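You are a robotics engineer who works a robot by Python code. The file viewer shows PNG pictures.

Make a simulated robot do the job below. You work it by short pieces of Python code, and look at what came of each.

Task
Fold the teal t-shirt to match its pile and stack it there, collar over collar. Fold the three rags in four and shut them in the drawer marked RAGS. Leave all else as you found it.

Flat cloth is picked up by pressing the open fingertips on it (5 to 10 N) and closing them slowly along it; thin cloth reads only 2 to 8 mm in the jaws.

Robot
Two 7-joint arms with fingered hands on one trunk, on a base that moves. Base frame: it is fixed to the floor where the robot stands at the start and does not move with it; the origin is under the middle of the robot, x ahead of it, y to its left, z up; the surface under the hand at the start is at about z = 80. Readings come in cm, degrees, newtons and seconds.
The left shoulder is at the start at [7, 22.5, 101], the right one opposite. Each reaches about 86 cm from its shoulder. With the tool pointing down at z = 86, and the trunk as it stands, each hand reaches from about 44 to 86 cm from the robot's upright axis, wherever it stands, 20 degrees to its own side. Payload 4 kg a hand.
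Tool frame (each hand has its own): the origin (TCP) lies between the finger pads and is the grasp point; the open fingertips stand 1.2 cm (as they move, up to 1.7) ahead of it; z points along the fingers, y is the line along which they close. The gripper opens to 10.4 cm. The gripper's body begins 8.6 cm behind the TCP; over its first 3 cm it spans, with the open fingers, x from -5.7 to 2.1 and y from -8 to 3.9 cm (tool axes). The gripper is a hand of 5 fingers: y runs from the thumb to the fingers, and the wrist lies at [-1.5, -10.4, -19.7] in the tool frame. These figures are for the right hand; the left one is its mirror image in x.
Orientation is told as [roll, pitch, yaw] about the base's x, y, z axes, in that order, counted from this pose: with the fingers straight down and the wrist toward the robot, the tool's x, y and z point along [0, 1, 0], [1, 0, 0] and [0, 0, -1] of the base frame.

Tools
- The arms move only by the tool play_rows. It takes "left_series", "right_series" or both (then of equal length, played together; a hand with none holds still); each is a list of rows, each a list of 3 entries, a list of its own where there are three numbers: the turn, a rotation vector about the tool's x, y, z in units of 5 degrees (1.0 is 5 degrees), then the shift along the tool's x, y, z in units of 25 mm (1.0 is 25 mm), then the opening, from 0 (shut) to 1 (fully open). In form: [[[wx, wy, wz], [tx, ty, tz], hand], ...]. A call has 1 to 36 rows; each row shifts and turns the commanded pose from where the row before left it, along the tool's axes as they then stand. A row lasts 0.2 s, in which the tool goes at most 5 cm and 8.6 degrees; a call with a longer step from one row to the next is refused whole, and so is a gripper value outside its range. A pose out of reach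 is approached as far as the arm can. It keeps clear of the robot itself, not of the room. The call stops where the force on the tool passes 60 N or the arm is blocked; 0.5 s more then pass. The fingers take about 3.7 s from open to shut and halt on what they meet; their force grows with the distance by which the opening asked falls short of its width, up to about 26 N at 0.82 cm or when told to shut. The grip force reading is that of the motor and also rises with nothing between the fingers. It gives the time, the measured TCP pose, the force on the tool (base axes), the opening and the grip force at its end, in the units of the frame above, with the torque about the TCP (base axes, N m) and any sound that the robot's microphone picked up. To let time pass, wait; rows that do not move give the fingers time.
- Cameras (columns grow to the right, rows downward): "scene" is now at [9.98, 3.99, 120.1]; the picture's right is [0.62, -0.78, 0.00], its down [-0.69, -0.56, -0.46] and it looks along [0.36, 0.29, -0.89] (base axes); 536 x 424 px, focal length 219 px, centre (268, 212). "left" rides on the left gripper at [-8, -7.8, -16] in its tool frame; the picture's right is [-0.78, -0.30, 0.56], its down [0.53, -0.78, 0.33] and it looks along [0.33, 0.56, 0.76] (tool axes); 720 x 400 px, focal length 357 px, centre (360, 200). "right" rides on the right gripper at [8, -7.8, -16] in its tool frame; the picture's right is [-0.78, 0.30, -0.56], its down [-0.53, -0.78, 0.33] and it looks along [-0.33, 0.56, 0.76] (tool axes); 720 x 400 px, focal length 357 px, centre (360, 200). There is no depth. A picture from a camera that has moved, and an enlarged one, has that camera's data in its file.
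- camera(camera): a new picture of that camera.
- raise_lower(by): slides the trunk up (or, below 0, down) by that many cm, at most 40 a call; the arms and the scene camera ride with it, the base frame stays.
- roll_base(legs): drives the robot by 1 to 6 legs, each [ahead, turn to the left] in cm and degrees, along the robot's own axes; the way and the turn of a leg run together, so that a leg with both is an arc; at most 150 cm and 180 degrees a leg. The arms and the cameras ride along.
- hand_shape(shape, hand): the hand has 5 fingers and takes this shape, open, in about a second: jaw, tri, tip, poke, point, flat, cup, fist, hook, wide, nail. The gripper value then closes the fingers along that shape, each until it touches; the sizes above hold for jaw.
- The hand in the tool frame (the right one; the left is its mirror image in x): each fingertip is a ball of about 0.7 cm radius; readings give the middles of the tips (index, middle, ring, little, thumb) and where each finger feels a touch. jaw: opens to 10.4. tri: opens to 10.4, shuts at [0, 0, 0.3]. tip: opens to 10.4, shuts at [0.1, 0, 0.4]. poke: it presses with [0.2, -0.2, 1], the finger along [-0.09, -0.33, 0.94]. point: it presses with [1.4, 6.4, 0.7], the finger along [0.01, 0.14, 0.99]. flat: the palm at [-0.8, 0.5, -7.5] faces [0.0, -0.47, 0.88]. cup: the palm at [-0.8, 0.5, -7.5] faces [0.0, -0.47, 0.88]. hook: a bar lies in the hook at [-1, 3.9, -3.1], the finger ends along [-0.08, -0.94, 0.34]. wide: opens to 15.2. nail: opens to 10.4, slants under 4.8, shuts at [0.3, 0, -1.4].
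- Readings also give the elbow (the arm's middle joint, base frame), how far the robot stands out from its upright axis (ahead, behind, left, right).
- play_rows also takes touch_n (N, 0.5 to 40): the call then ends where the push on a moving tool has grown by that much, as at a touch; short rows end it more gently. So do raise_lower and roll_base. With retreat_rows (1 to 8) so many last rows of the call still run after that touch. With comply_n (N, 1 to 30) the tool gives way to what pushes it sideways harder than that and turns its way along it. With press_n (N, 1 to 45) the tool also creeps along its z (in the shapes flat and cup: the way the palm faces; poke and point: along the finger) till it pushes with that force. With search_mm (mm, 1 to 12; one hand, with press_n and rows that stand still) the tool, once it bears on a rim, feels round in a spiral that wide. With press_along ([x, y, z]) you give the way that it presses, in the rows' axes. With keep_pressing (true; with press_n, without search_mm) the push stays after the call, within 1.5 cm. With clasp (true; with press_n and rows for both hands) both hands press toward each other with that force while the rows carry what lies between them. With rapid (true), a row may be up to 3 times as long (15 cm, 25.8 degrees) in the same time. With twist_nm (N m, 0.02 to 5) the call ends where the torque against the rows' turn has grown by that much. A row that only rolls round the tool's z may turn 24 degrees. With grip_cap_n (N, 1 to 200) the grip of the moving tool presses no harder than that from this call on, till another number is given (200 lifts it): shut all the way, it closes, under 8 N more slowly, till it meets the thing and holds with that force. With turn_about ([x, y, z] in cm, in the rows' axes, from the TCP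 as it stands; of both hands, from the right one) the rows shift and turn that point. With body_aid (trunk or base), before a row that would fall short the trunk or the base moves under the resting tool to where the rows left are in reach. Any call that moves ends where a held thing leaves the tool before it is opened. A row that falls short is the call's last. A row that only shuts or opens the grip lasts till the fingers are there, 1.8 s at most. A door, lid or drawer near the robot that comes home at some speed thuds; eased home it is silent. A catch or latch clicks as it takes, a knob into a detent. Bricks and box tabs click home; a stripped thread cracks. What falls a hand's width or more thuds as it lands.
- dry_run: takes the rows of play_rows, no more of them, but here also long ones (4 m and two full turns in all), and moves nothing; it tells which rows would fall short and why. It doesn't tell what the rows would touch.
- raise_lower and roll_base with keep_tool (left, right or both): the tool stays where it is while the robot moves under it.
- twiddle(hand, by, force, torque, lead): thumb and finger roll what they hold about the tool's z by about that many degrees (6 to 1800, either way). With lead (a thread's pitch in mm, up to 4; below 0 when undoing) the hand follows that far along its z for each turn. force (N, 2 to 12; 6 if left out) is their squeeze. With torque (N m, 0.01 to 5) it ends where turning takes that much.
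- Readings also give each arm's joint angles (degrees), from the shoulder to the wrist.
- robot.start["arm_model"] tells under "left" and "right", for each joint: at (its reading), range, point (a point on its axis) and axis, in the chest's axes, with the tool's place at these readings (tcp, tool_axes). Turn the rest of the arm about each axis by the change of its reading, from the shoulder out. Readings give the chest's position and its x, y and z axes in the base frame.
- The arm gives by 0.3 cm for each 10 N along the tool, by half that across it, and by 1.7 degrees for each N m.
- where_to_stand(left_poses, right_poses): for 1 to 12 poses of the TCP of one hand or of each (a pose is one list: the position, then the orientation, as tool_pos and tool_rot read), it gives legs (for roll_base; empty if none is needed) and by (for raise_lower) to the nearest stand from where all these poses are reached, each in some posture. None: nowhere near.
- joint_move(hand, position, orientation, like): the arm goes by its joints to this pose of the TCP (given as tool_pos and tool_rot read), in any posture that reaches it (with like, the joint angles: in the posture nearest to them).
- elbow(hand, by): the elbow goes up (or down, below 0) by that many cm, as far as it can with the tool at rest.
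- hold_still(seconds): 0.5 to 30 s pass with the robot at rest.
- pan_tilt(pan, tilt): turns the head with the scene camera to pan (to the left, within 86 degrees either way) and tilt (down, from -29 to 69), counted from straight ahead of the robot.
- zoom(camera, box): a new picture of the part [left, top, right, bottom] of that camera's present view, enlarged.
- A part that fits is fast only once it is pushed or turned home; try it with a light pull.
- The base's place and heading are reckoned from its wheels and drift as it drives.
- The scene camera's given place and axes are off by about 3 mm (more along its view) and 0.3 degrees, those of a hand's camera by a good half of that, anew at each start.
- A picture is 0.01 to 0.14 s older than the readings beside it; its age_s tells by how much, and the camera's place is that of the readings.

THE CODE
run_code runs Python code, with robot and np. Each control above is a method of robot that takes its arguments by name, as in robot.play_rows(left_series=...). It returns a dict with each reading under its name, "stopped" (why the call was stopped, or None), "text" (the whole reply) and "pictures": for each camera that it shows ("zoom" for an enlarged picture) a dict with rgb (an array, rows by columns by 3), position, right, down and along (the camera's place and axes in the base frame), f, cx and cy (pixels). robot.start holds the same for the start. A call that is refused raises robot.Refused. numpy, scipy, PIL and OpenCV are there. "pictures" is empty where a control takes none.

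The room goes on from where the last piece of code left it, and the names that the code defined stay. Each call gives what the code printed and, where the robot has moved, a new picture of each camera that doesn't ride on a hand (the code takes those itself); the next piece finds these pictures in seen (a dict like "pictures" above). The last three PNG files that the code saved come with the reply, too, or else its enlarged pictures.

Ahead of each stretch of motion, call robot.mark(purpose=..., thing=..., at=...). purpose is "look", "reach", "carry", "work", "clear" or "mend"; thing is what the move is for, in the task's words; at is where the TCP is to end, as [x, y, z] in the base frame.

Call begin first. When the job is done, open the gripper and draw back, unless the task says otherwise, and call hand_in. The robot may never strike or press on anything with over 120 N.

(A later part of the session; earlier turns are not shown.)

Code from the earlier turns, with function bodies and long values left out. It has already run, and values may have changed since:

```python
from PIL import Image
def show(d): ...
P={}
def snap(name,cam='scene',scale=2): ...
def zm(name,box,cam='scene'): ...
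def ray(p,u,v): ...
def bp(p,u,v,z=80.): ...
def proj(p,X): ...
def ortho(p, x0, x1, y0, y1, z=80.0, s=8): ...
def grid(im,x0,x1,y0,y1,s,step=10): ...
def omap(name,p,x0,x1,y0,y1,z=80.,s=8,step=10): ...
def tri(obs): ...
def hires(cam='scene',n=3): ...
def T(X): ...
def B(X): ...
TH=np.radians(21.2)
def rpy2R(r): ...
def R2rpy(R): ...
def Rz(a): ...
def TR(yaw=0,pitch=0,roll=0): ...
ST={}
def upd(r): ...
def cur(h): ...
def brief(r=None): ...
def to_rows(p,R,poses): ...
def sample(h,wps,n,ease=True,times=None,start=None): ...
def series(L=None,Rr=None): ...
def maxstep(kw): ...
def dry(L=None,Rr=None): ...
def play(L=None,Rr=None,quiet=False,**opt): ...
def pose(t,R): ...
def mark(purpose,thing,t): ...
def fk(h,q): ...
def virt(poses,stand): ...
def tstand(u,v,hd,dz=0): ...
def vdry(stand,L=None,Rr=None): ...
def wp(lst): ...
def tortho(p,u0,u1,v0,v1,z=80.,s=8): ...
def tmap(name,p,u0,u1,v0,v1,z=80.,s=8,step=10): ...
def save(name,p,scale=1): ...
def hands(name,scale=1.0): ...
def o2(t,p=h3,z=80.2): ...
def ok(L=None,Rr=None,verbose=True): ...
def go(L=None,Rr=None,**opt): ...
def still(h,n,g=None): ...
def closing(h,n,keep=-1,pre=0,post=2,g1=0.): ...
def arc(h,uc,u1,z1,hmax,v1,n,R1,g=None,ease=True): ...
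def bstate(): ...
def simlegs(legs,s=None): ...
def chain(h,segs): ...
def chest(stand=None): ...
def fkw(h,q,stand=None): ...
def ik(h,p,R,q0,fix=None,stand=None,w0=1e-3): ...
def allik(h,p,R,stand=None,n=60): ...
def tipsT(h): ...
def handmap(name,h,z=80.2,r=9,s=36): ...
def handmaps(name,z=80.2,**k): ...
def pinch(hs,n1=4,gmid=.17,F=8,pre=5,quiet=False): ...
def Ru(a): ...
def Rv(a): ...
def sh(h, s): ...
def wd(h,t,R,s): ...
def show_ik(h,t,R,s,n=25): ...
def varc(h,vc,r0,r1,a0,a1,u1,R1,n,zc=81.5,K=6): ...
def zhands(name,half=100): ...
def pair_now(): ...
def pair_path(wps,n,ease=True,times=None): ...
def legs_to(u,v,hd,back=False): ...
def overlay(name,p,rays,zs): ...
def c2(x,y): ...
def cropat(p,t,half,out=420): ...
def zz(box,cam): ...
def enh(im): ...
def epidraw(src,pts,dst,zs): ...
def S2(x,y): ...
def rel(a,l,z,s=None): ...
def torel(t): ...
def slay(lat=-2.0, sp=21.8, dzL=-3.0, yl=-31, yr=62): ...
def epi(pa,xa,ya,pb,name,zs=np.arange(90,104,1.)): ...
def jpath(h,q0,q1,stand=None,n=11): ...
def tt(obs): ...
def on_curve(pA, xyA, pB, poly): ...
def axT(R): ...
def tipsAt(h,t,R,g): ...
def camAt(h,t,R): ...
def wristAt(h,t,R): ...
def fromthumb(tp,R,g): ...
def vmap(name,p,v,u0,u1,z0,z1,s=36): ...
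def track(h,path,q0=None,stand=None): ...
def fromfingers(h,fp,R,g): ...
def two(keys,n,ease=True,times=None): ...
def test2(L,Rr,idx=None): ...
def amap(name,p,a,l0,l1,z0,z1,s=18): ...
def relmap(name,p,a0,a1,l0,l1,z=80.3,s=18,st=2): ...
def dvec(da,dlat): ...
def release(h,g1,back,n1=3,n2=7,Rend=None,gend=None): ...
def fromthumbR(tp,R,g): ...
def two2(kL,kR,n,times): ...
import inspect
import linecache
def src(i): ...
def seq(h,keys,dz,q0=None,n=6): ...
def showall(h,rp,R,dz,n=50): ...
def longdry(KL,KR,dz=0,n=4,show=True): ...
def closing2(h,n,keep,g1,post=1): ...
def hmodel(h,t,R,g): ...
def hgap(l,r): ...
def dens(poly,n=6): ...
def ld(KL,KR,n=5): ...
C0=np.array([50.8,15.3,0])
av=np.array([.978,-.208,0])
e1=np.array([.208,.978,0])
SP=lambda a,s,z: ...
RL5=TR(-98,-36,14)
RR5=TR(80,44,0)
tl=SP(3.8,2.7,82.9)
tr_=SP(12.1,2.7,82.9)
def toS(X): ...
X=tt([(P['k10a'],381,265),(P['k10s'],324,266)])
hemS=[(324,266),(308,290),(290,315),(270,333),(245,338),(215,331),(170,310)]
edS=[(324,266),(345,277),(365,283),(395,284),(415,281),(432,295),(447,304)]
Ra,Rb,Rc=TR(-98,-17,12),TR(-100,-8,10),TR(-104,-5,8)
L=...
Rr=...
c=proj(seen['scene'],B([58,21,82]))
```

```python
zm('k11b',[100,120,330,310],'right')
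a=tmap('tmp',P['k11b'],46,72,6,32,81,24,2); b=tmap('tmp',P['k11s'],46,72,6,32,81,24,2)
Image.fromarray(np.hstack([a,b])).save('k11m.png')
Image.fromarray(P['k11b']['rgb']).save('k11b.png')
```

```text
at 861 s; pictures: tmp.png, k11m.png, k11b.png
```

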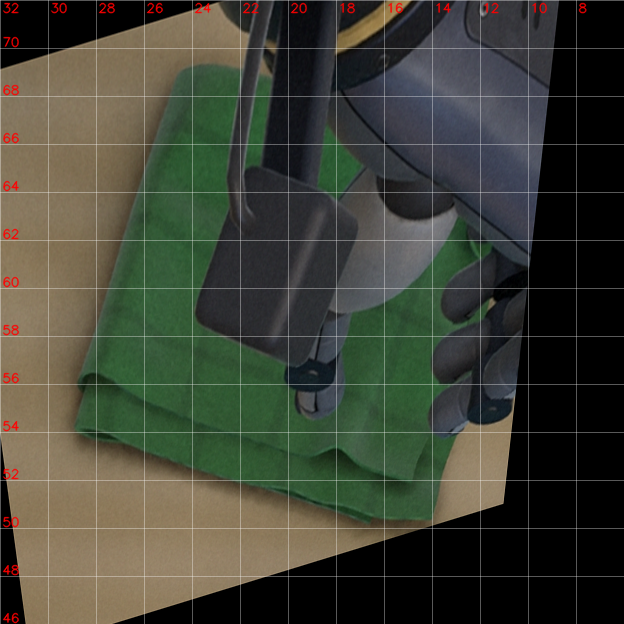

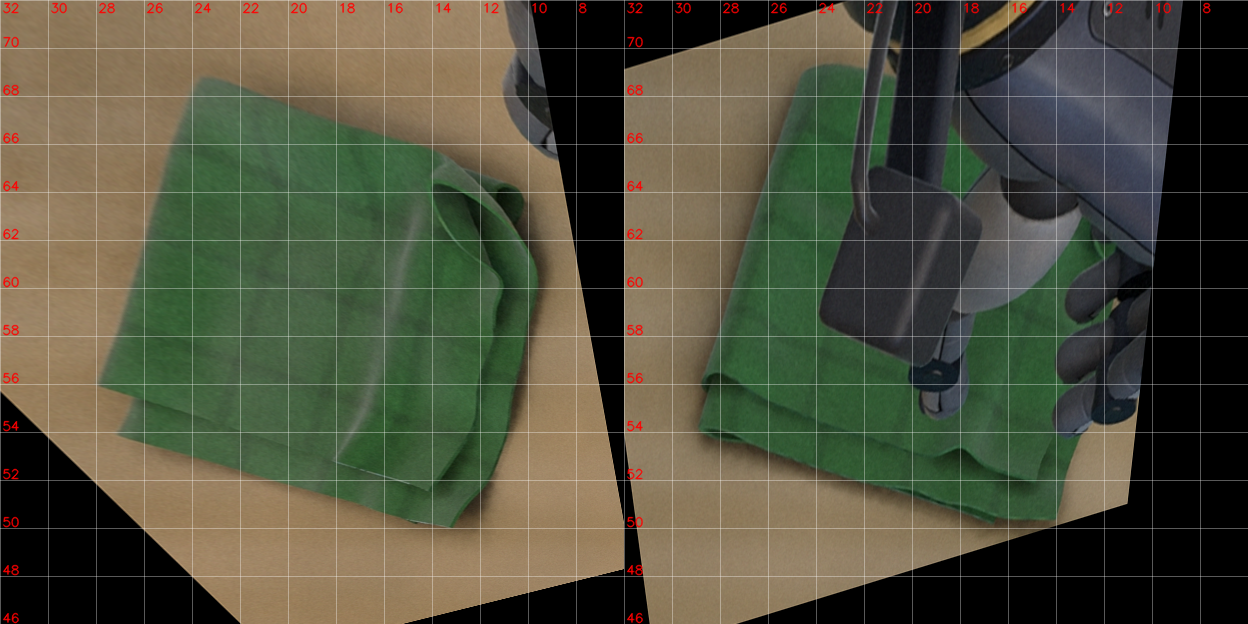

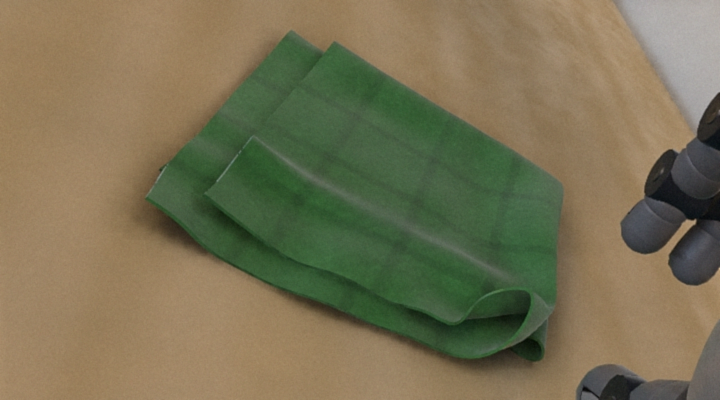

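```python
print(ST['stands out'] if 'stands out' in ST else None)
K0=np.array([56.0,28.5,0]); K1=np.array([68.6,24.5,0]); ca=(K1-K0)/np.linalg.norm(K1-K0); cn=np.array([-ca[1],ca[0],0]); cyaw=np.degrees(np.arctan2(ca[1],ca[0])); print(cyaw,np.linalg.norm(K1-K0))
RLp=TR(cyaw-90,0,14); RRp=TR(cyaw+86,0.5,0)
gl=K0+2.1*ca-0.7*cn+[0,0,82.3]; gr=K1-2.3*ca-0.7*cn+[0,0,82.3]
print(gl,gr,hgap((gl,RLp,.46),(gr,RRp,.46)),hgap((gl,RLp,0),(gr,RRp,0)))
L=sample('left',[((53,24,89.5),TR(-100,0,11),.4),(gl+[0,0,3.8],RLp,.46)],11)
Rr=sample('right',[((64.5,14,90),TR(70,17,0),.38),(gr+[0,0,3.8],RRp,.46)],11)
print(test2(L,Rr),min(hgap((T(a[0]),a[1],a[2]),(T(b[0]),b[1],b[2]))[0] for a,b in zip(L,Rr)))
```

```text
[67.0, 27.0, 36.0, 53.0]
-17.612577842923837 13.219682295728587
[57.79 27.2  82.3 ] [66.2  24.53 82.3 ] (np.float64(2.5), np.int64(24), np.int64(31)) (np.float64(2.6), np.int64(24), np.int64(31))
left [[82, 21, -80, 96, 85, -60, -18], [80, 24, -78, 92, 92, -61, -36], [77, 25, -77, 85, 96, -62, -52], [76, 25, -76, 82, 97, -62, -57]] elb z [105, 105, 103, 103] maxerr 0.0
right [[58, 40, -43, 68, 113, -71, -65], [67, 30, -52, 65, 101, -70, -53], [72, 19, -61, 59, 91, -69, -43], [74, 15, -64, 57, 88, -69, -40]] elb z [97, 100, 101, 101] maxerr 0.0
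True 2.5
at 861 s; pictures: scene
```

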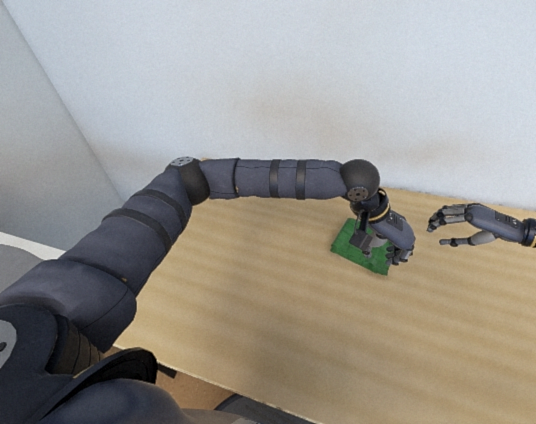

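```python
print(robot.start['stands out']); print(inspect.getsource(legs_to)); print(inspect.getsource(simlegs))
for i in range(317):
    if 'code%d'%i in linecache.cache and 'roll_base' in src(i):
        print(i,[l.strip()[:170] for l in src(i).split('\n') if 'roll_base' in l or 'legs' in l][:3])
def stand(u,v,h,dz=0): b=B([u,v,0]); return (b[0],b[1],h+np.degrees(TH),dz)
def trk(h,keys,q0,st,n=5):
    q=np.array(q0,float); out=[]
    s=(B(keys[0][0]),keys[0][1],0)
    q,e=ik(h,s[0],s[1],q,stand=st,w0=.01)
    for k in keys:
        path=sample(h,[(k[0],k[1],0)],n,ease=False,start=s); s=path[-1]
        tr=track(h,path,q0=q,stand=st); q=tr[-1][0]; pts=fkw(h,q,st)[2]
        print(' ',h,np.round(k[0],1),q.round(0).astype(int).tolist(),'err',round(max(t[1] for t in tr),2),'elb',T(pts[3]).round(0),'wr',T(pts[5]).round(0))
    return q
for S in [(-10,12,-70,0),(-8,10,-75,-3)]:
    print(S); st=stand(*S)
    trk('left',[((14.5,-33.3,95),TR(-180,-10,14)),((14.5,-33.3,79.5),TR(-180,-25,14)),((0.5,-33.3,69.7),TR(-180,-35,14)),((-4.5,-33.3,71),TR(-180,-35,14))],[76,25,-76,82,97,-62,-57],st)
    trk('right',[((14.5,-42,95),TR(-4,10,0)),((14.5,-42,79.5),TR(-4,25,0)),((0.5,-42,69.7),TR(-4,35,0)),((-4.5,-42,72),TR(-4,25,0))],[74,15,-64,57,88,-69,-40],st)
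```

```text
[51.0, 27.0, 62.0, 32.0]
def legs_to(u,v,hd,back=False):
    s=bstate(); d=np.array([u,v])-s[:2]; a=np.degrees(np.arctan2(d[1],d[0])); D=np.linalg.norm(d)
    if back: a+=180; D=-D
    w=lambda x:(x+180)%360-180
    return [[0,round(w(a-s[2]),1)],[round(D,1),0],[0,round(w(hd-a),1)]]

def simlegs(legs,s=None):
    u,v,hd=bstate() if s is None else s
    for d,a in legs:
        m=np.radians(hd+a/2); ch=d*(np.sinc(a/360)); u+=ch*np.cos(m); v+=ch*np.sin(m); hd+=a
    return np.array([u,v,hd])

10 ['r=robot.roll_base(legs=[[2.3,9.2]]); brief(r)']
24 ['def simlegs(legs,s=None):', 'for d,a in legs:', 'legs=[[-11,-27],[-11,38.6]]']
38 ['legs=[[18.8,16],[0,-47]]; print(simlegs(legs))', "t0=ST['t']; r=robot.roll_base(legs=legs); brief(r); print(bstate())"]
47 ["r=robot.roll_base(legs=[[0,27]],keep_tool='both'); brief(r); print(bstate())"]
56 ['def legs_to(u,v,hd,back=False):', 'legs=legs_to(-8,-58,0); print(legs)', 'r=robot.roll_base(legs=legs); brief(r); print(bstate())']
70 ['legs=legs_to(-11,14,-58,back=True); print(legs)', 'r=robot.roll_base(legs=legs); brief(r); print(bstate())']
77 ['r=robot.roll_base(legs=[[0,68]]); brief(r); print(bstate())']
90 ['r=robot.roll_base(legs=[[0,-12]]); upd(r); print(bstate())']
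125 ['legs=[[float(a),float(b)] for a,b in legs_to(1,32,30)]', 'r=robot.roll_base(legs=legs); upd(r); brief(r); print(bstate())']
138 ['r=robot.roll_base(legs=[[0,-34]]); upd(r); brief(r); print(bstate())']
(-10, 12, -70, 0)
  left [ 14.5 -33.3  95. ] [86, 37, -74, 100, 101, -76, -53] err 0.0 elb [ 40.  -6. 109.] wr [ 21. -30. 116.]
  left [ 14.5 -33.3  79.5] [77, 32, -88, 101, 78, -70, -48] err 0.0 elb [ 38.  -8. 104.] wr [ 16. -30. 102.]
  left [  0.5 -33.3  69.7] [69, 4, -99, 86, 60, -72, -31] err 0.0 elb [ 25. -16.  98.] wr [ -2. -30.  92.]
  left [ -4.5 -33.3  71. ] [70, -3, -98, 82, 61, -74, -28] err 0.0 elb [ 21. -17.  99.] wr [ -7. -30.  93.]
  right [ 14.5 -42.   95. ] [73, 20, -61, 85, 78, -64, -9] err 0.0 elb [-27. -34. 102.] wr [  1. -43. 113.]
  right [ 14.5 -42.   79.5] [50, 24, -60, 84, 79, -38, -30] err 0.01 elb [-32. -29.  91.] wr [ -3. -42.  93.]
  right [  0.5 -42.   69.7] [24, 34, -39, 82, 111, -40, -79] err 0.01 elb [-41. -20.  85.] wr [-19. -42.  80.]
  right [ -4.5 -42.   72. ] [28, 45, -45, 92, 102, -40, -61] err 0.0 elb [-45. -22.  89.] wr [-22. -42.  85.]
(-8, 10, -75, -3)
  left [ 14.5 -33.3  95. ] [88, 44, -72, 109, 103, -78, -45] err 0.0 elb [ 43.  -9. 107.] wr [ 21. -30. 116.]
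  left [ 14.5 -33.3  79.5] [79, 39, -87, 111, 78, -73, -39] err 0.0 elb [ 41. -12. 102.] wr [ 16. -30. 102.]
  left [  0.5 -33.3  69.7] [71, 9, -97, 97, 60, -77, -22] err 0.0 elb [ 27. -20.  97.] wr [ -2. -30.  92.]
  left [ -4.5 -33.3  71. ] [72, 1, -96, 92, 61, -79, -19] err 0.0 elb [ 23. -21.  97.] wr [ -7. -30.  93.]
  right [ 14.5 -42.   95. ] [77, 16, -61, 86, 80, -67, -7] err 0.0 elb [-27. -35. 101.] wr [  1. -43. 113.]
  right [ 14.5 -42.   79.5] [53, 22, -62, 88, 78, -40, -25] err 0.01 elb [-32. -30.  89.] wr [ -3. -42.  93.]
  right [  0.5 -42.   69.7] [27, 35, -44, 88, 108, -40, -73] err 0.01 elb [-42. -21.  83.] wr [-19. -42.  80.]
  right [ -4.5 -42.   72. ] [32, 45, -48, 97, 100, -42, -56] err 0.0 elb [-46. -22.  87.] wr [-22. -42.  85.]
at 861 s; pictures: none, as the robot has not moved
```

```python
mark('reach','green rag',gr)
r=go(L,Rr)
hands('k12')
a=handmap(None,'left',81.2,r=10,s=30); b=handmap(None,'right',81.2,r=10,s=30)
Image.fromarray(np.hstack([a,b])).save('k12m.png')
c=proj(seen['scene'],B([60,24,82])); pz=zm('k12s',[int(c[0]-40),int(c[1]-32),int(c[0]+40),int(c[1]+32)])
print(tipsT('left'),tipsT('right'))
```

```text
t 863.8 stopped None base [-11.02, 30.9, 16.6] chest z 110.3
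  left T [57.8  27.23 86.04] rot [  14.2   -0.1 -107.4] F [-0.4, -1.4, 1.2] w 4.65 ff 0.0 elb [ 40.  64. 103.] q [75, 25, -76, 82, 96, -62, -56]
  right T [66.16 24.57 86.01] rot [-0.3 -0.5 68.7] F [1.4, 1.0, 0.1] w 4.55 ff 0.1 elb [ 36.  -0. 102.] q [73, 15, -63, 57, 87, -69, -41]
  > left joints allow a turn about the tool's z of: [100.0, -200.0]
  > right joints allow a turn about the tool's z of: [90.0, -30.0]
[[56.52 24.48 85.52]
 [57.97 23.94 85.9 ]
 [59.4  23.42 86.61]
 [60.5  22.89 88.37]
 [58.78 30.12 85.76]] [[66.68 27.51 85.62]
 [68.21 27.03 85.64]
 [69.82 26.53 86.09]
 [71.21 26.15 87.29]
 [65.   21.72 85.71]]
at 864 s; pictures: scene, k12.png, k12m.png, k12s.png
```

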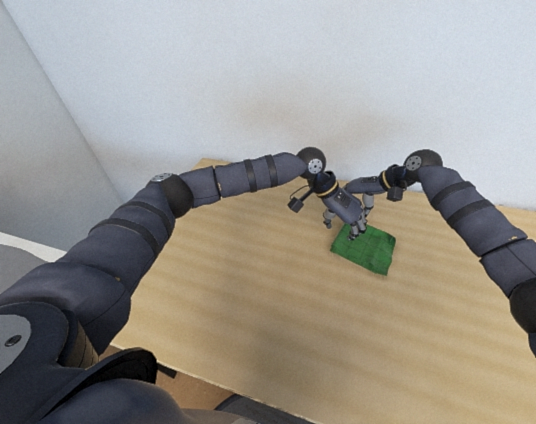

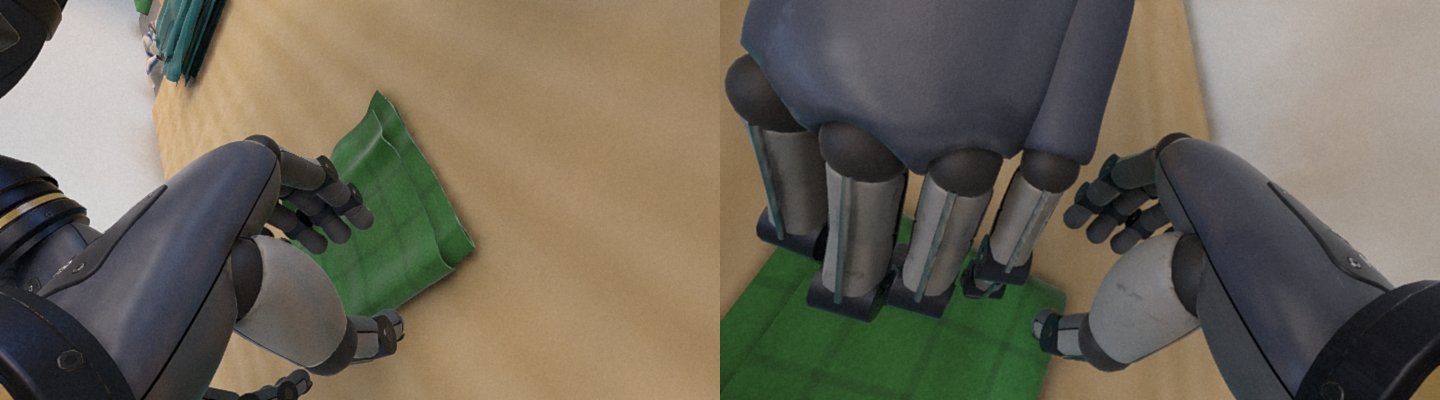

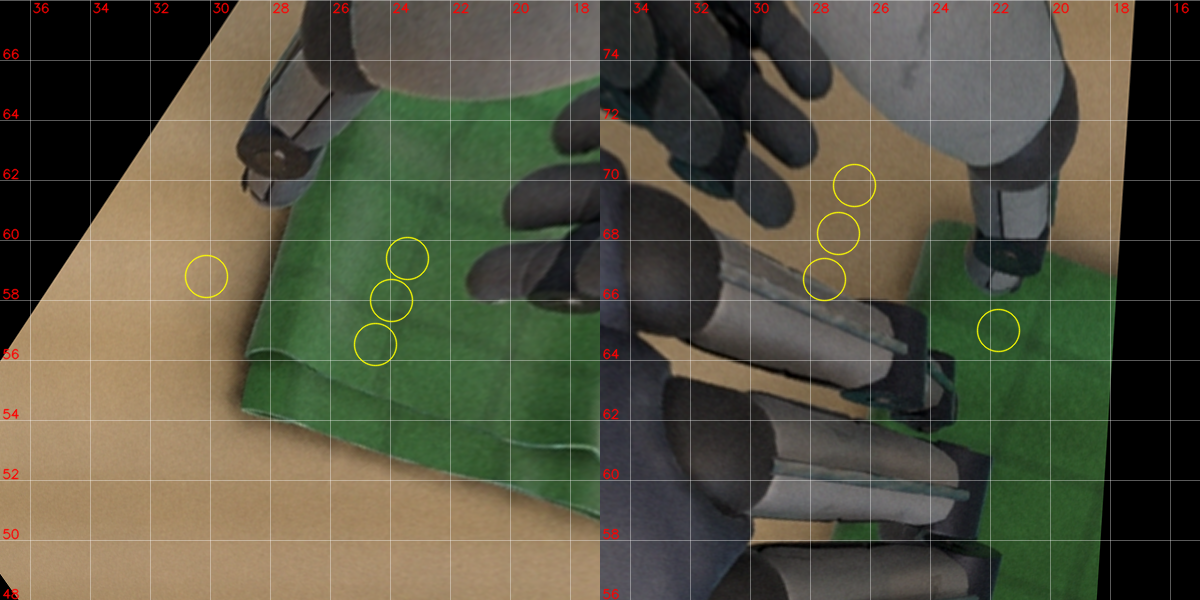

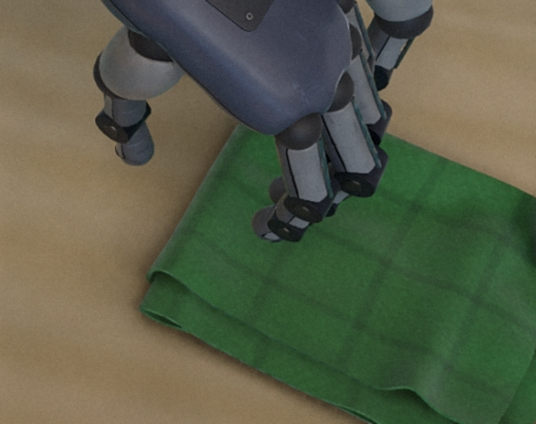

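```python
RLp=TR(-109.5,5,13); RRp=TR(68.5,-2.2,0)
gl=np.array([57.85,27.15,82.5]); gr=np.array([66.1,24.3,82.4])
print(tipsAt('left',gl,RLp,.46).round(2),tipsAt('right',gr,RRp,.46).round(2),hgap((gl,RLp,.46),(gr,RRp,.46)))
L=sample('left',[(gl,RLp,.46)],5); Rr=sample('right',[(gr,RRp,.46)],5)
r=go(L,Rr,quiet=True)
r=play(still('left',5),still('right',5),press_n=7,keep_pressing=True,quiet=True)
print(tipsT('left'),tipsT('right'))
r=play(closing2('left',5,0.7,.27),closing2('right',5,-0.7,.27),press_n=6,keep_pressing=True)
print(tipsT('left'),tipsT('right'))
a=zz([250,150,500,380],'left'); b=zz([230,150,480,380],'right')
Image.fromarray(np.hstack([a['rgb'],b['rgb']])).save('k13.png')
c=proj(seen['scene'],B([60,24,82])); pz=zm('k13s',[int(c[0]-30),int(c[1]-24),int(c[0]+30),int(c[1]+24)])
```

```text
[[56.32 24.36 82.3 ]
 [57.91 23.83 82.63]
 [59.33 23.29 83.4 ]
 [60.47 23.16 85.18]
 [58.96 30.11 81.98]] [[66.68 27.4  81.93]
 [68.26 26.78 81.88]
 [69.83 26.28 82.28]
 [71.22 25.69 83.78]
 [64.93 21.32 82.27]] (np.float64(2.5), np.int64(24), np.int64(32))
[[56.69 24.25 81.25]
 [58.14 23.68 81.6 ]
 [59.57 23.15 82.28]
 [60.73 22.69 84.02]
 [59.28 29.97 81.05]] [[66.61 27.18 80.76]
 [68.13 26.69 80.77]
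 [69.75 26.19 81.2 ]
 [71.16 25.85 82.39]
 [64.93 21.25 81.13]]
t 868.4 stopped None base [-11.02, 30.9, 16.6] chest z 110.3
  left T [57.9  26.28 81.4 ] rot [  13.1   -4.8 -109.6] F [-0.6, 2.7, 5.6] w 2.26 ff 1.2 elb [ 40.  63. 100.] q [69, 23, -75, 76, 101, -59, -67]
  right T [65.82 23.68 81.13] rot [-0.1  2.2 68.2] F [0.4, 0.5, 7.2] w 2.24 ff 1.0 elb [ 36.   0. 100.] q [70, 15, -66, 54, 86, -67, -43]
  > left_still pressing with: 6
  > left_touch: [-, -, -, -, [-0.32, -1.91, 1.04]]
  > right_still pressing with: 6
  > right_touch: [[0.96, 1.6, 1.18], [-0.63, 1.5, 1.13], -, -, -]
  > left joints allow a turn about the tool's z of: [110.0, -160.0]
  > right joints allow a turn about the tool's z of: [90.0, -30.0]
[[56.96 25.11 81.13]
 [58.4  24.05 81.35]
 [60.09 24.08 82.09]
 [60.96 23.7  83.79]
 [58.51 27.73 81.04]] [[65.9  25.38 80.78]
 [67.45 24.83 80.73]
 [68.87 23.97 80.94]
 [70.31 23.58 82.28]
 [65.39 22.58 81.14]]
at 869 s; pictures: scene, k13.png, k13s.png
```

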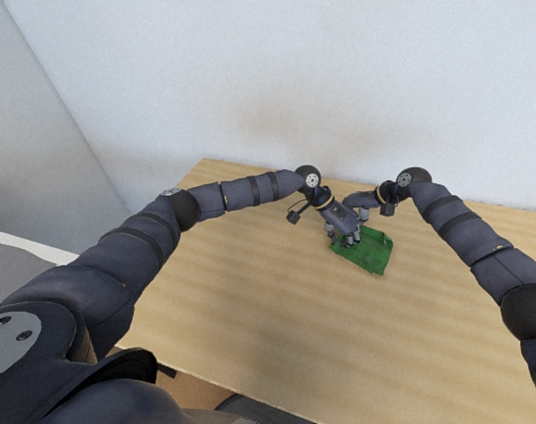

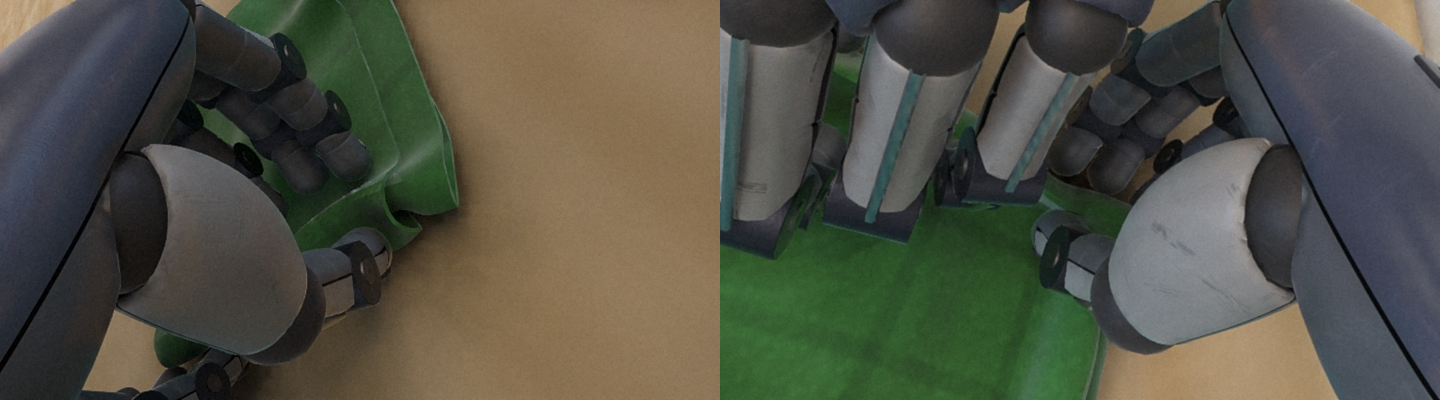

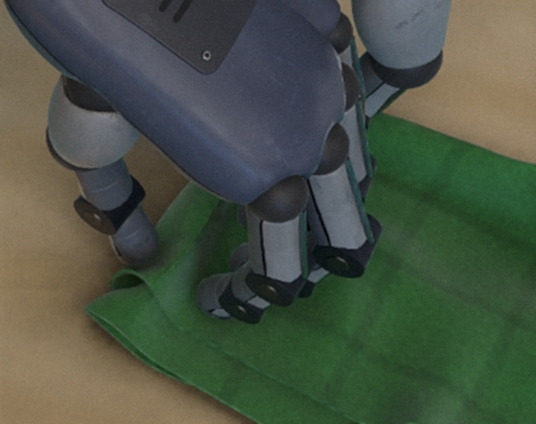

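```python
r=play(closing2('left',4,0.2,0,post=2),closing2('right',4,-0.2,0,post=2),press_n=4.5,quiet=True)
print(ST['left_gripper_width'],ST['right_gripper_width'],np.round(ST['left_fingertips'],2)[[0,1,4]],np.round(ST['right_fingertips'],2)[[0,1,4]])
pl=T(cur('left')[0]); pr=T(cur('right')[0]); print(pl,pr,np.linalg.norm(pl-pr))
assert ST['left_gripper_width']>.5 and ST['right_gripper_width']>.5
mark('carry','green rag',(2,-42,69.7))
d=np.array([0,0,4.5])-0.8*cn
L=sample('left',[(pl+d,TR(-109.5,3,13),0)],6); Rr=sample('right',[(pr+d+[0,0,.2],TR(68.5,-2,0),0)],6)
r=go(L,Rr)
a=zz([250,100,560,400],'left'); b=zz([150,150,480,400],'right')
Image.fromarray(np.hstack([a['rgb'],b['rgb']])).save('k14.png')
c=proj(seen['scene'],B([60,24,82])); pz=zm('k14s',[int(c[0]-36),int(c[1]-30),int(c[0]+44),int(c[1]+34)])
```

```text
0.68 0.78 [[-0.37  1.12  0.22]
 [ 1.13  1.01  0.31]
 [ 0.02 -0.47  0.07]] [[ 0.57  1.26  0.36]
 [-1.08  1.08  0.33]
 [ 0.08 -0.21  0.04]]
[57.82 25.99 81.46] [65.71 23.41 81.17] 8.307267902264861
t 872.2 stopped None base [-11.02, 30.9, 16.6] chest z 110.29
  left T [57.62 25.18 85.51] rot [  12.7   -3.2 -109.5] F [0.0, 0.1, -0.6] w 0.4 ff 11.3 elb [ 41.  62. 102.] q [74, 22, -74, 78, 100, -62, -61]
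  right T [65.5  22.51 85.63] rot [ 0.1  2.4 68.2] F [-0.3, -0.2, -0.5] w 0.75 ff 25.8 elb [ 36.  -1. 102.] q [73, 17, -64, 58, 87, -71, -40]
  > left joints allow a turn about the tool's z of: [100.0, -210.0]
  > right joints allow a turn about the tool's z of: [90.0, -30.0]
at 873 s; pictures: scene, k14.png, k14s.png
```

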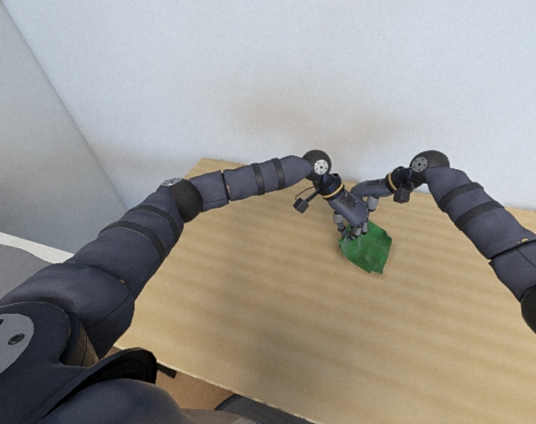

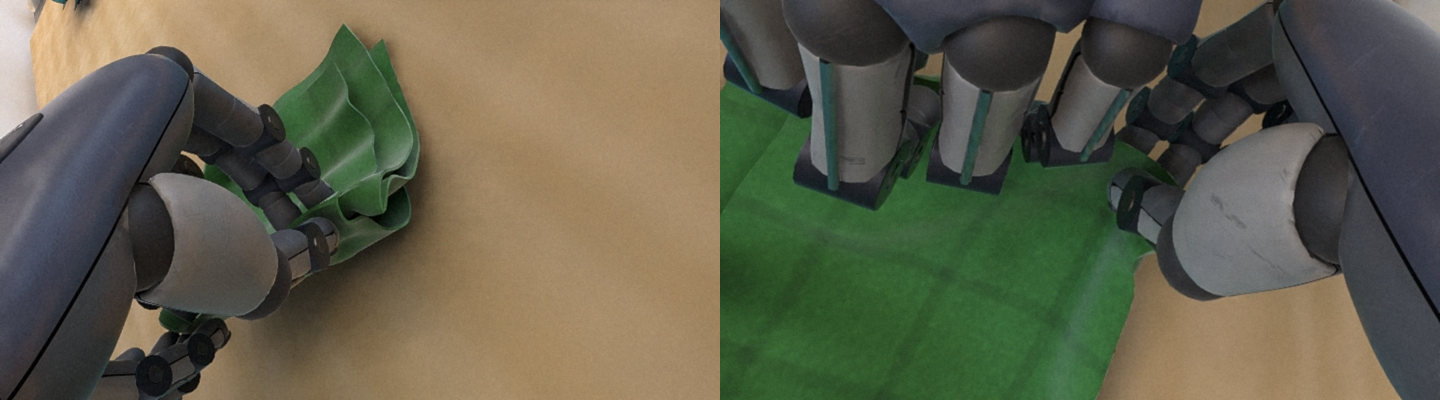

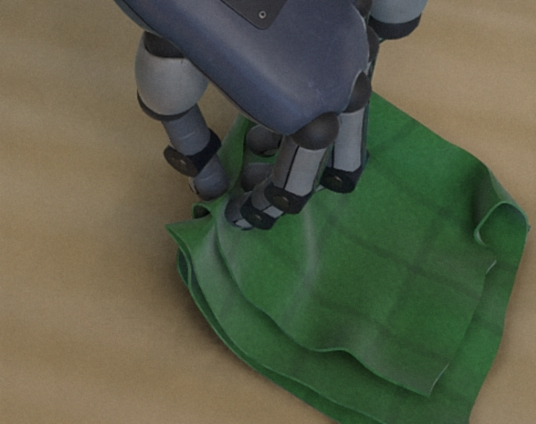

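```python
print(np.round(ST['left_fingertips'],2),ST.get('left_touch'))
zm('k14a',[385,195,505,285],'left')
c=proj(seen['scene'],B([56,26,85])); pz=zm('k14t',[int(c[0]-14),int(c[1]-11),int(c[0]+14),int(c[1]+11)])
```

```text
[[-0.73  1.    0.34]
 [ 1.08  0.92  0.35]
 [ 2.8   0.41  0.1 ]
 [ 4.19  0.55 -1.36]
 [-0.09 -0.68  0.2 ]] [None, None, None, None, [-0.32, -1.91, 1.04]]
at 874 s; pictures: k14a.png, k14t.png
```

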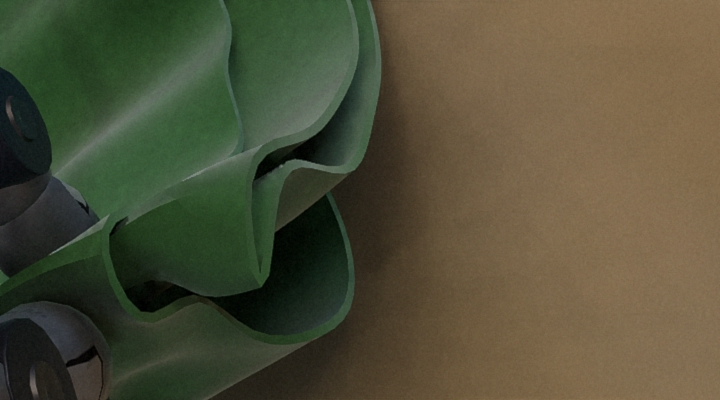

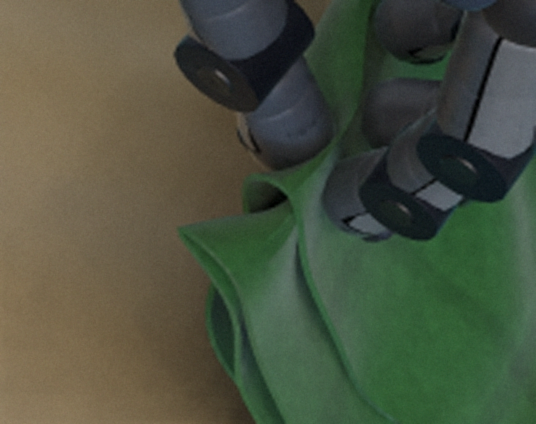

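```python
pl=T(cur('left')[0]); pr=T(cur('right')[0])
ds=[-4*cn+[0,0,5],-8*cn-1.5*ca+[0,0,10.5],-9.5*cn-4*ca+[0,0,14.5]]
L=sample('left',[(pl+d,R,0) for d,R in zip(ds,[TR(-109,1,13),TR(-107,-2,13),TR(-105,-4,13)])],13)
Rr=sample('right',[(pr+d,R,0) for d,R in zip(ds,[TR(68.5,0,0),TR(70,3,0),TR(71,5,0)])],13)
print(test2(L,Rr))
r=go(L,Rr)
hands('k15')
c=proj(seen['scene'],B([55,16,93])); pz=zm('k15s',[int(c[0]-50),int(c[1]-45),int(c[0]+50),int(c[1]+45)])
```

```text
left [[78, 18, -75, 78, 98, -64, -54], [84, 14, -76, 79, 97, -66, -46], [89, 11, -76, 81, 96, -69, -37], [92, 11, -75, 84, 96, -70, -31]] elb z [104, 107, 110, 112] maxerr 0.0
right [[75, 23, -62, 64, 90, -74, -39], [76, 28, -59, 69, 93, -78, -39], [77, 33, -56, 75, 97, -81, -37], [78, 36, -54, 80, 99, -82, -35]] elb z [103, 104, 105, 105] maxerr 0.0
True
t 877.1 stopped None base [-11.02, 30.9, 16.6] chest z 110.27
  left T [ 50.92  17.3  100.  ] rot [  13.     4.3 -104.9] F [0.6, -1.6, -1.7] w 0.4 ff 11.6 elb [ 43.  56. 112.] q [92, 10, -75, 84, 95, -71, -31]
  right T [58.81 14.58 99.97] rot [-0.3 -5.2 71.2] F [0.2, 0.4, -1.5] w 0.62 ff 26.4 elb [ 31. -11. 106.] q [78, 36, -54, 80, 99, -82, -35]
  > left joints allow a turn about the tool's z of: [80.0, -170.0]
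  > right joints allow a turn about the tool's z of: [100.0, -70.0]
at 877 s; pictures: scene, k15.png, k15s.png
```

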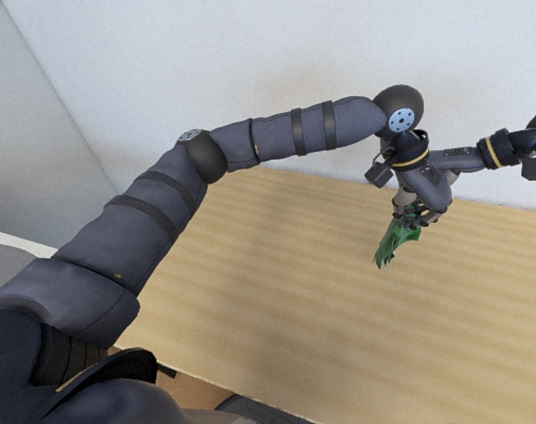

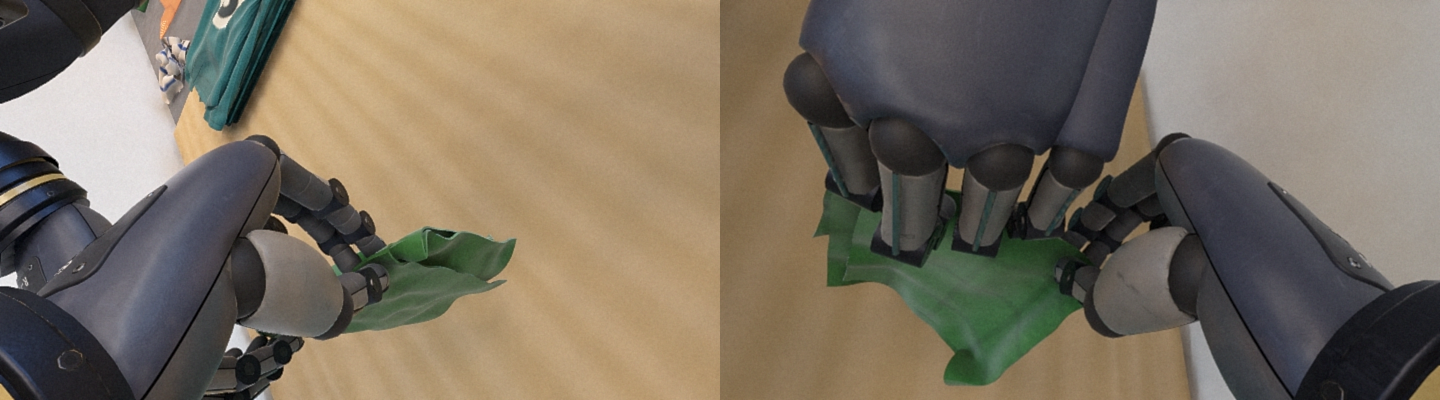

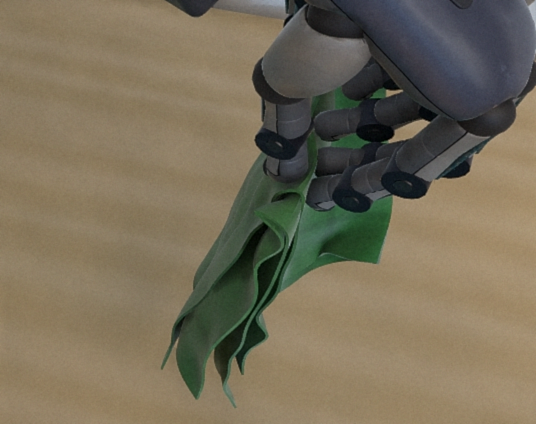

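```python
zm('k15b',[70,170,400,400],'right'); zm('k15a',[320,200,540,350],'left')
pl=T(cur('left')[0]); pr=T(cur('right')[0]); cc=(pr-pl); cc[2]=0; cc/=np.linalg.norm(cc); nn=np.array([-cc[1],cc[0],0])
toH=lambda X: np.array([(X-pl)@cc,(X-pl)@nn,X[2]-pl[2]]).round(1)
for xy in [(226,380),(245,384),(268,384)]:
    print(xy,on_curve(P['k15R'],xy,P['k15s'],[(330,262),(345,262),(380,264),(388,230),(392,200)])[0],toH(on_curve(P['k15R'],xy,P['k15s'],[(330,262),(345,262),(380,264),(388,230),(392,200)])[1]))
for a,b in [((506,282),(162,369)),((515,240),(197,400))]:
    X=tt([(P['k15L'],*a),(P['k15s'],*b)]); print(toH(X[0]),X[1])
X=tt([(P['k15R'],108,287),(P['k15s'],236,408)]); print(toH(X[0]),X[1])
X=tt([(P['k15R'],94,237),(P['k15s'],197,400)]); print(toH(X[0]),X[1])
```

```text
(226, 380) 8.6 [  7.4  -5.7 -10. ]
(245, 384) 0.30000000000000004 [  9.2  -5.4 -11.8]
(268, 384) 0.2 [ 9.7 -5.3 -9.3]
[ -0.2   1.2 -16.2] [array([-1.1, -1.3]), array([-2.7, -0.6])]
[ -3.6  -0.6 -13.2] [array([-0.2, -0.2]), array([-0.5, -0.1])]
[ -1.6  -2.6 -14.7] [array([ 1.8, -1.2]), array([1.9, 2.1])]
[ -4.   -0.7 -12.7] [array([ 2.2, -1.3]), array([2. , 2.5])]
at 878 s; pictures: k15b.png, k15a.png
```

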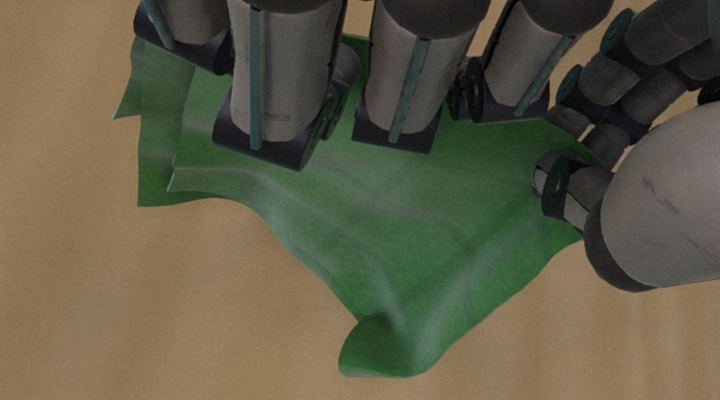

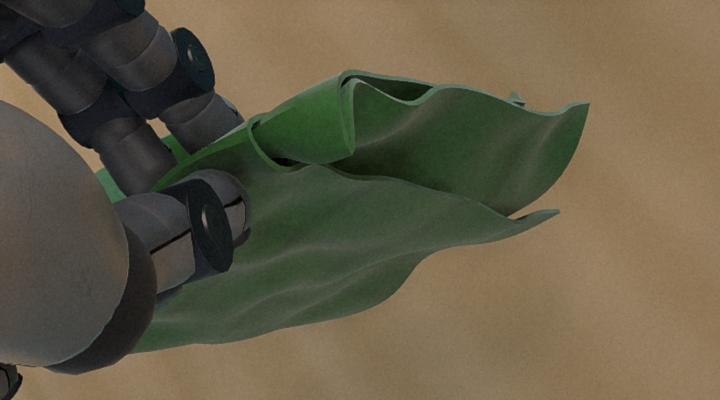

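```python
legs=[[-16.,-25.],[0.,-47.7],[24.,0.]]; S=simlegs(legs); print(S)
st=stand(S[0],S[1],S[2],0)
trk('left',[((-5,-32.5,92),TR(-180,5,13)),((-4,-32.5,83),TR(-180,14,13)),((8.5,-32.5,69.7),TR(-180,3,13)),((8,-32.5,85),TR(-180,0,13))],ST['left_joint angles'],st)
trk('right',[((-5,-40.8,92),TR(-3,-5,0)),((-4,-40.8,83),TR(-3,-14,0)),((8.5,-40.8,69.7),TR(-3,-10,0)),((8,-40.8,85),TR(-3,0,0))],ST['right_joint angles'],st)
```

```text
[ -9.    14.05 -77.3 ]
  left [ -5.  -32.5  92. ] [79, 26, -76, 105, 91, -58, -32] err 0.0 elb [ 34. -14. 105.] wr [  7. -30. 111.]
  left [ -4.  -32.5  83. ] [64, 31, -76, 102, 92, -46, -46] err 0.0 elb [ 35. -10.  98.] wr [ 11. -30.  99.]
  left [  8.5 -32.5  69.7] [56, 39, -80, 92, 94, -47, -68] err 0.0 elb [38. -5. 95.] wr [ 20. -30.  89.]
  left [  8.  -32.5  85. ] [71, 42, -76, 105, 95, -60, -51] err 0.0 elb [ 40.  -7. 103.] wr [ 18. -30. 105.]
  right [ -5.  -40.8  92. ] [73, 34, -62, 93, 87, -79, -20] err 0.0 elb [-40. -28. 103.] wr [-14. -42. 113.]
  right [ -4.  -40.8  83. ] [69, 29, -70, 88, 79, -77, -20] err 0.0 elb [-37. -28. 100.] wr [ -9. -42. 105.]
  right [  8.5 -40.8  69.7] [61, 7, -75, 60, 72, -60, -27] err 0.01 elb [-25. -27.  95.] wr [  2. -42.  91.]
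  right [  8.  -40.8  85. ] [68, 17, -66, 79, 78, -67, -20] err 0.0 elb [-30. -29.  99.] wr [ -3. -42. 105.]
at 878 s; pictures: none, as the robot has not moved
```

```python
mark('carry','green rag',(8.5,-40.8,69.7))
r=robot.roll_base(legs=legs); brief(r); print(bstate()); hd=float(bstate()[2])
p=robot.camera(camera='scene')['pictures']['scene']; P['d1']=p
Image.fromarray(p['rgb']).resize((1072,848),Image.LANCZOS).save('d1.png')
hands('d1')
```

```text
t 884.0 stopped None base [-13.02, 9.72, -56.0] chest z 110.5
  left T [ -8.27 -38.78  99.91] rot [  13.1    4.3 -177.7] F [-0.5, 2.4, -0.8] w 0.4 ff 11.8 elb [ 26. -19. 112.] q [92, 10, -76, 84, 96, -70, -31]
  right T [ -8.46 -47.15  99.9 ] rot [-0.2 -5.2 -1.1] F [-0.4, -0.4, -0.2] w 0.4 ff 26.1 elb [-41. -29. 106.] q [78, 36, -54, 80, 99, -82, -35]
[ -8.62  13.77 -77.2 ]
at 884 s; pictures: scene, d1.png
```

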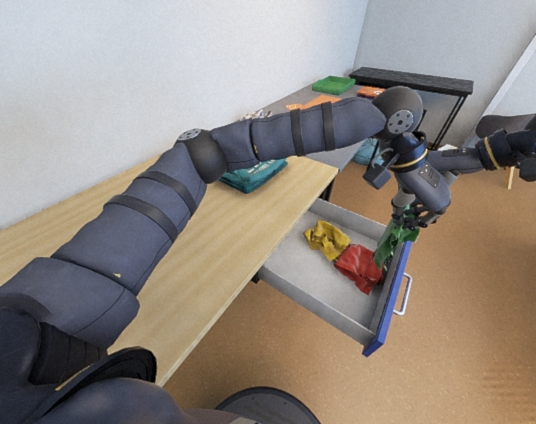

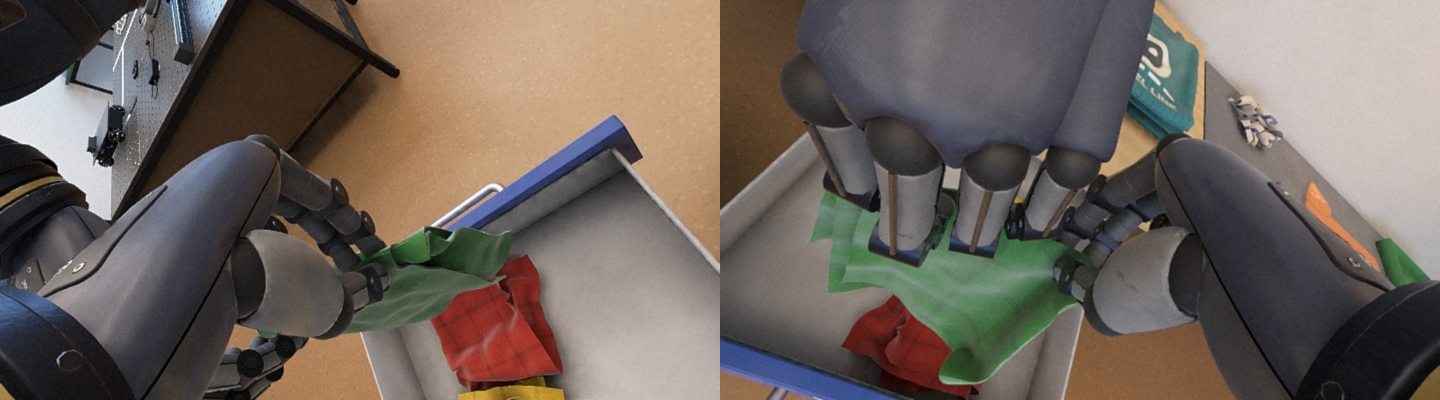

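```python
pz=zm('d1s',[245,190,425,365])
a=tmap('tmp',pz,-22,30,-70,-20,67.2,14,2); b=tmap('tmp',pz,-22,30,-70,-20,76,14,2)
Image.fromarray(np.hstack([a,b])).save('d1m.png')
Image.fromarray(P['d1s']['rgb']).resize((1072,848),Image.LANCZOS).save('d1s.png')
zm('d1y',[295,210,395,300])
```

```text
at 885 s; pictures: d1m.png, d1s.png, d1y.png
```

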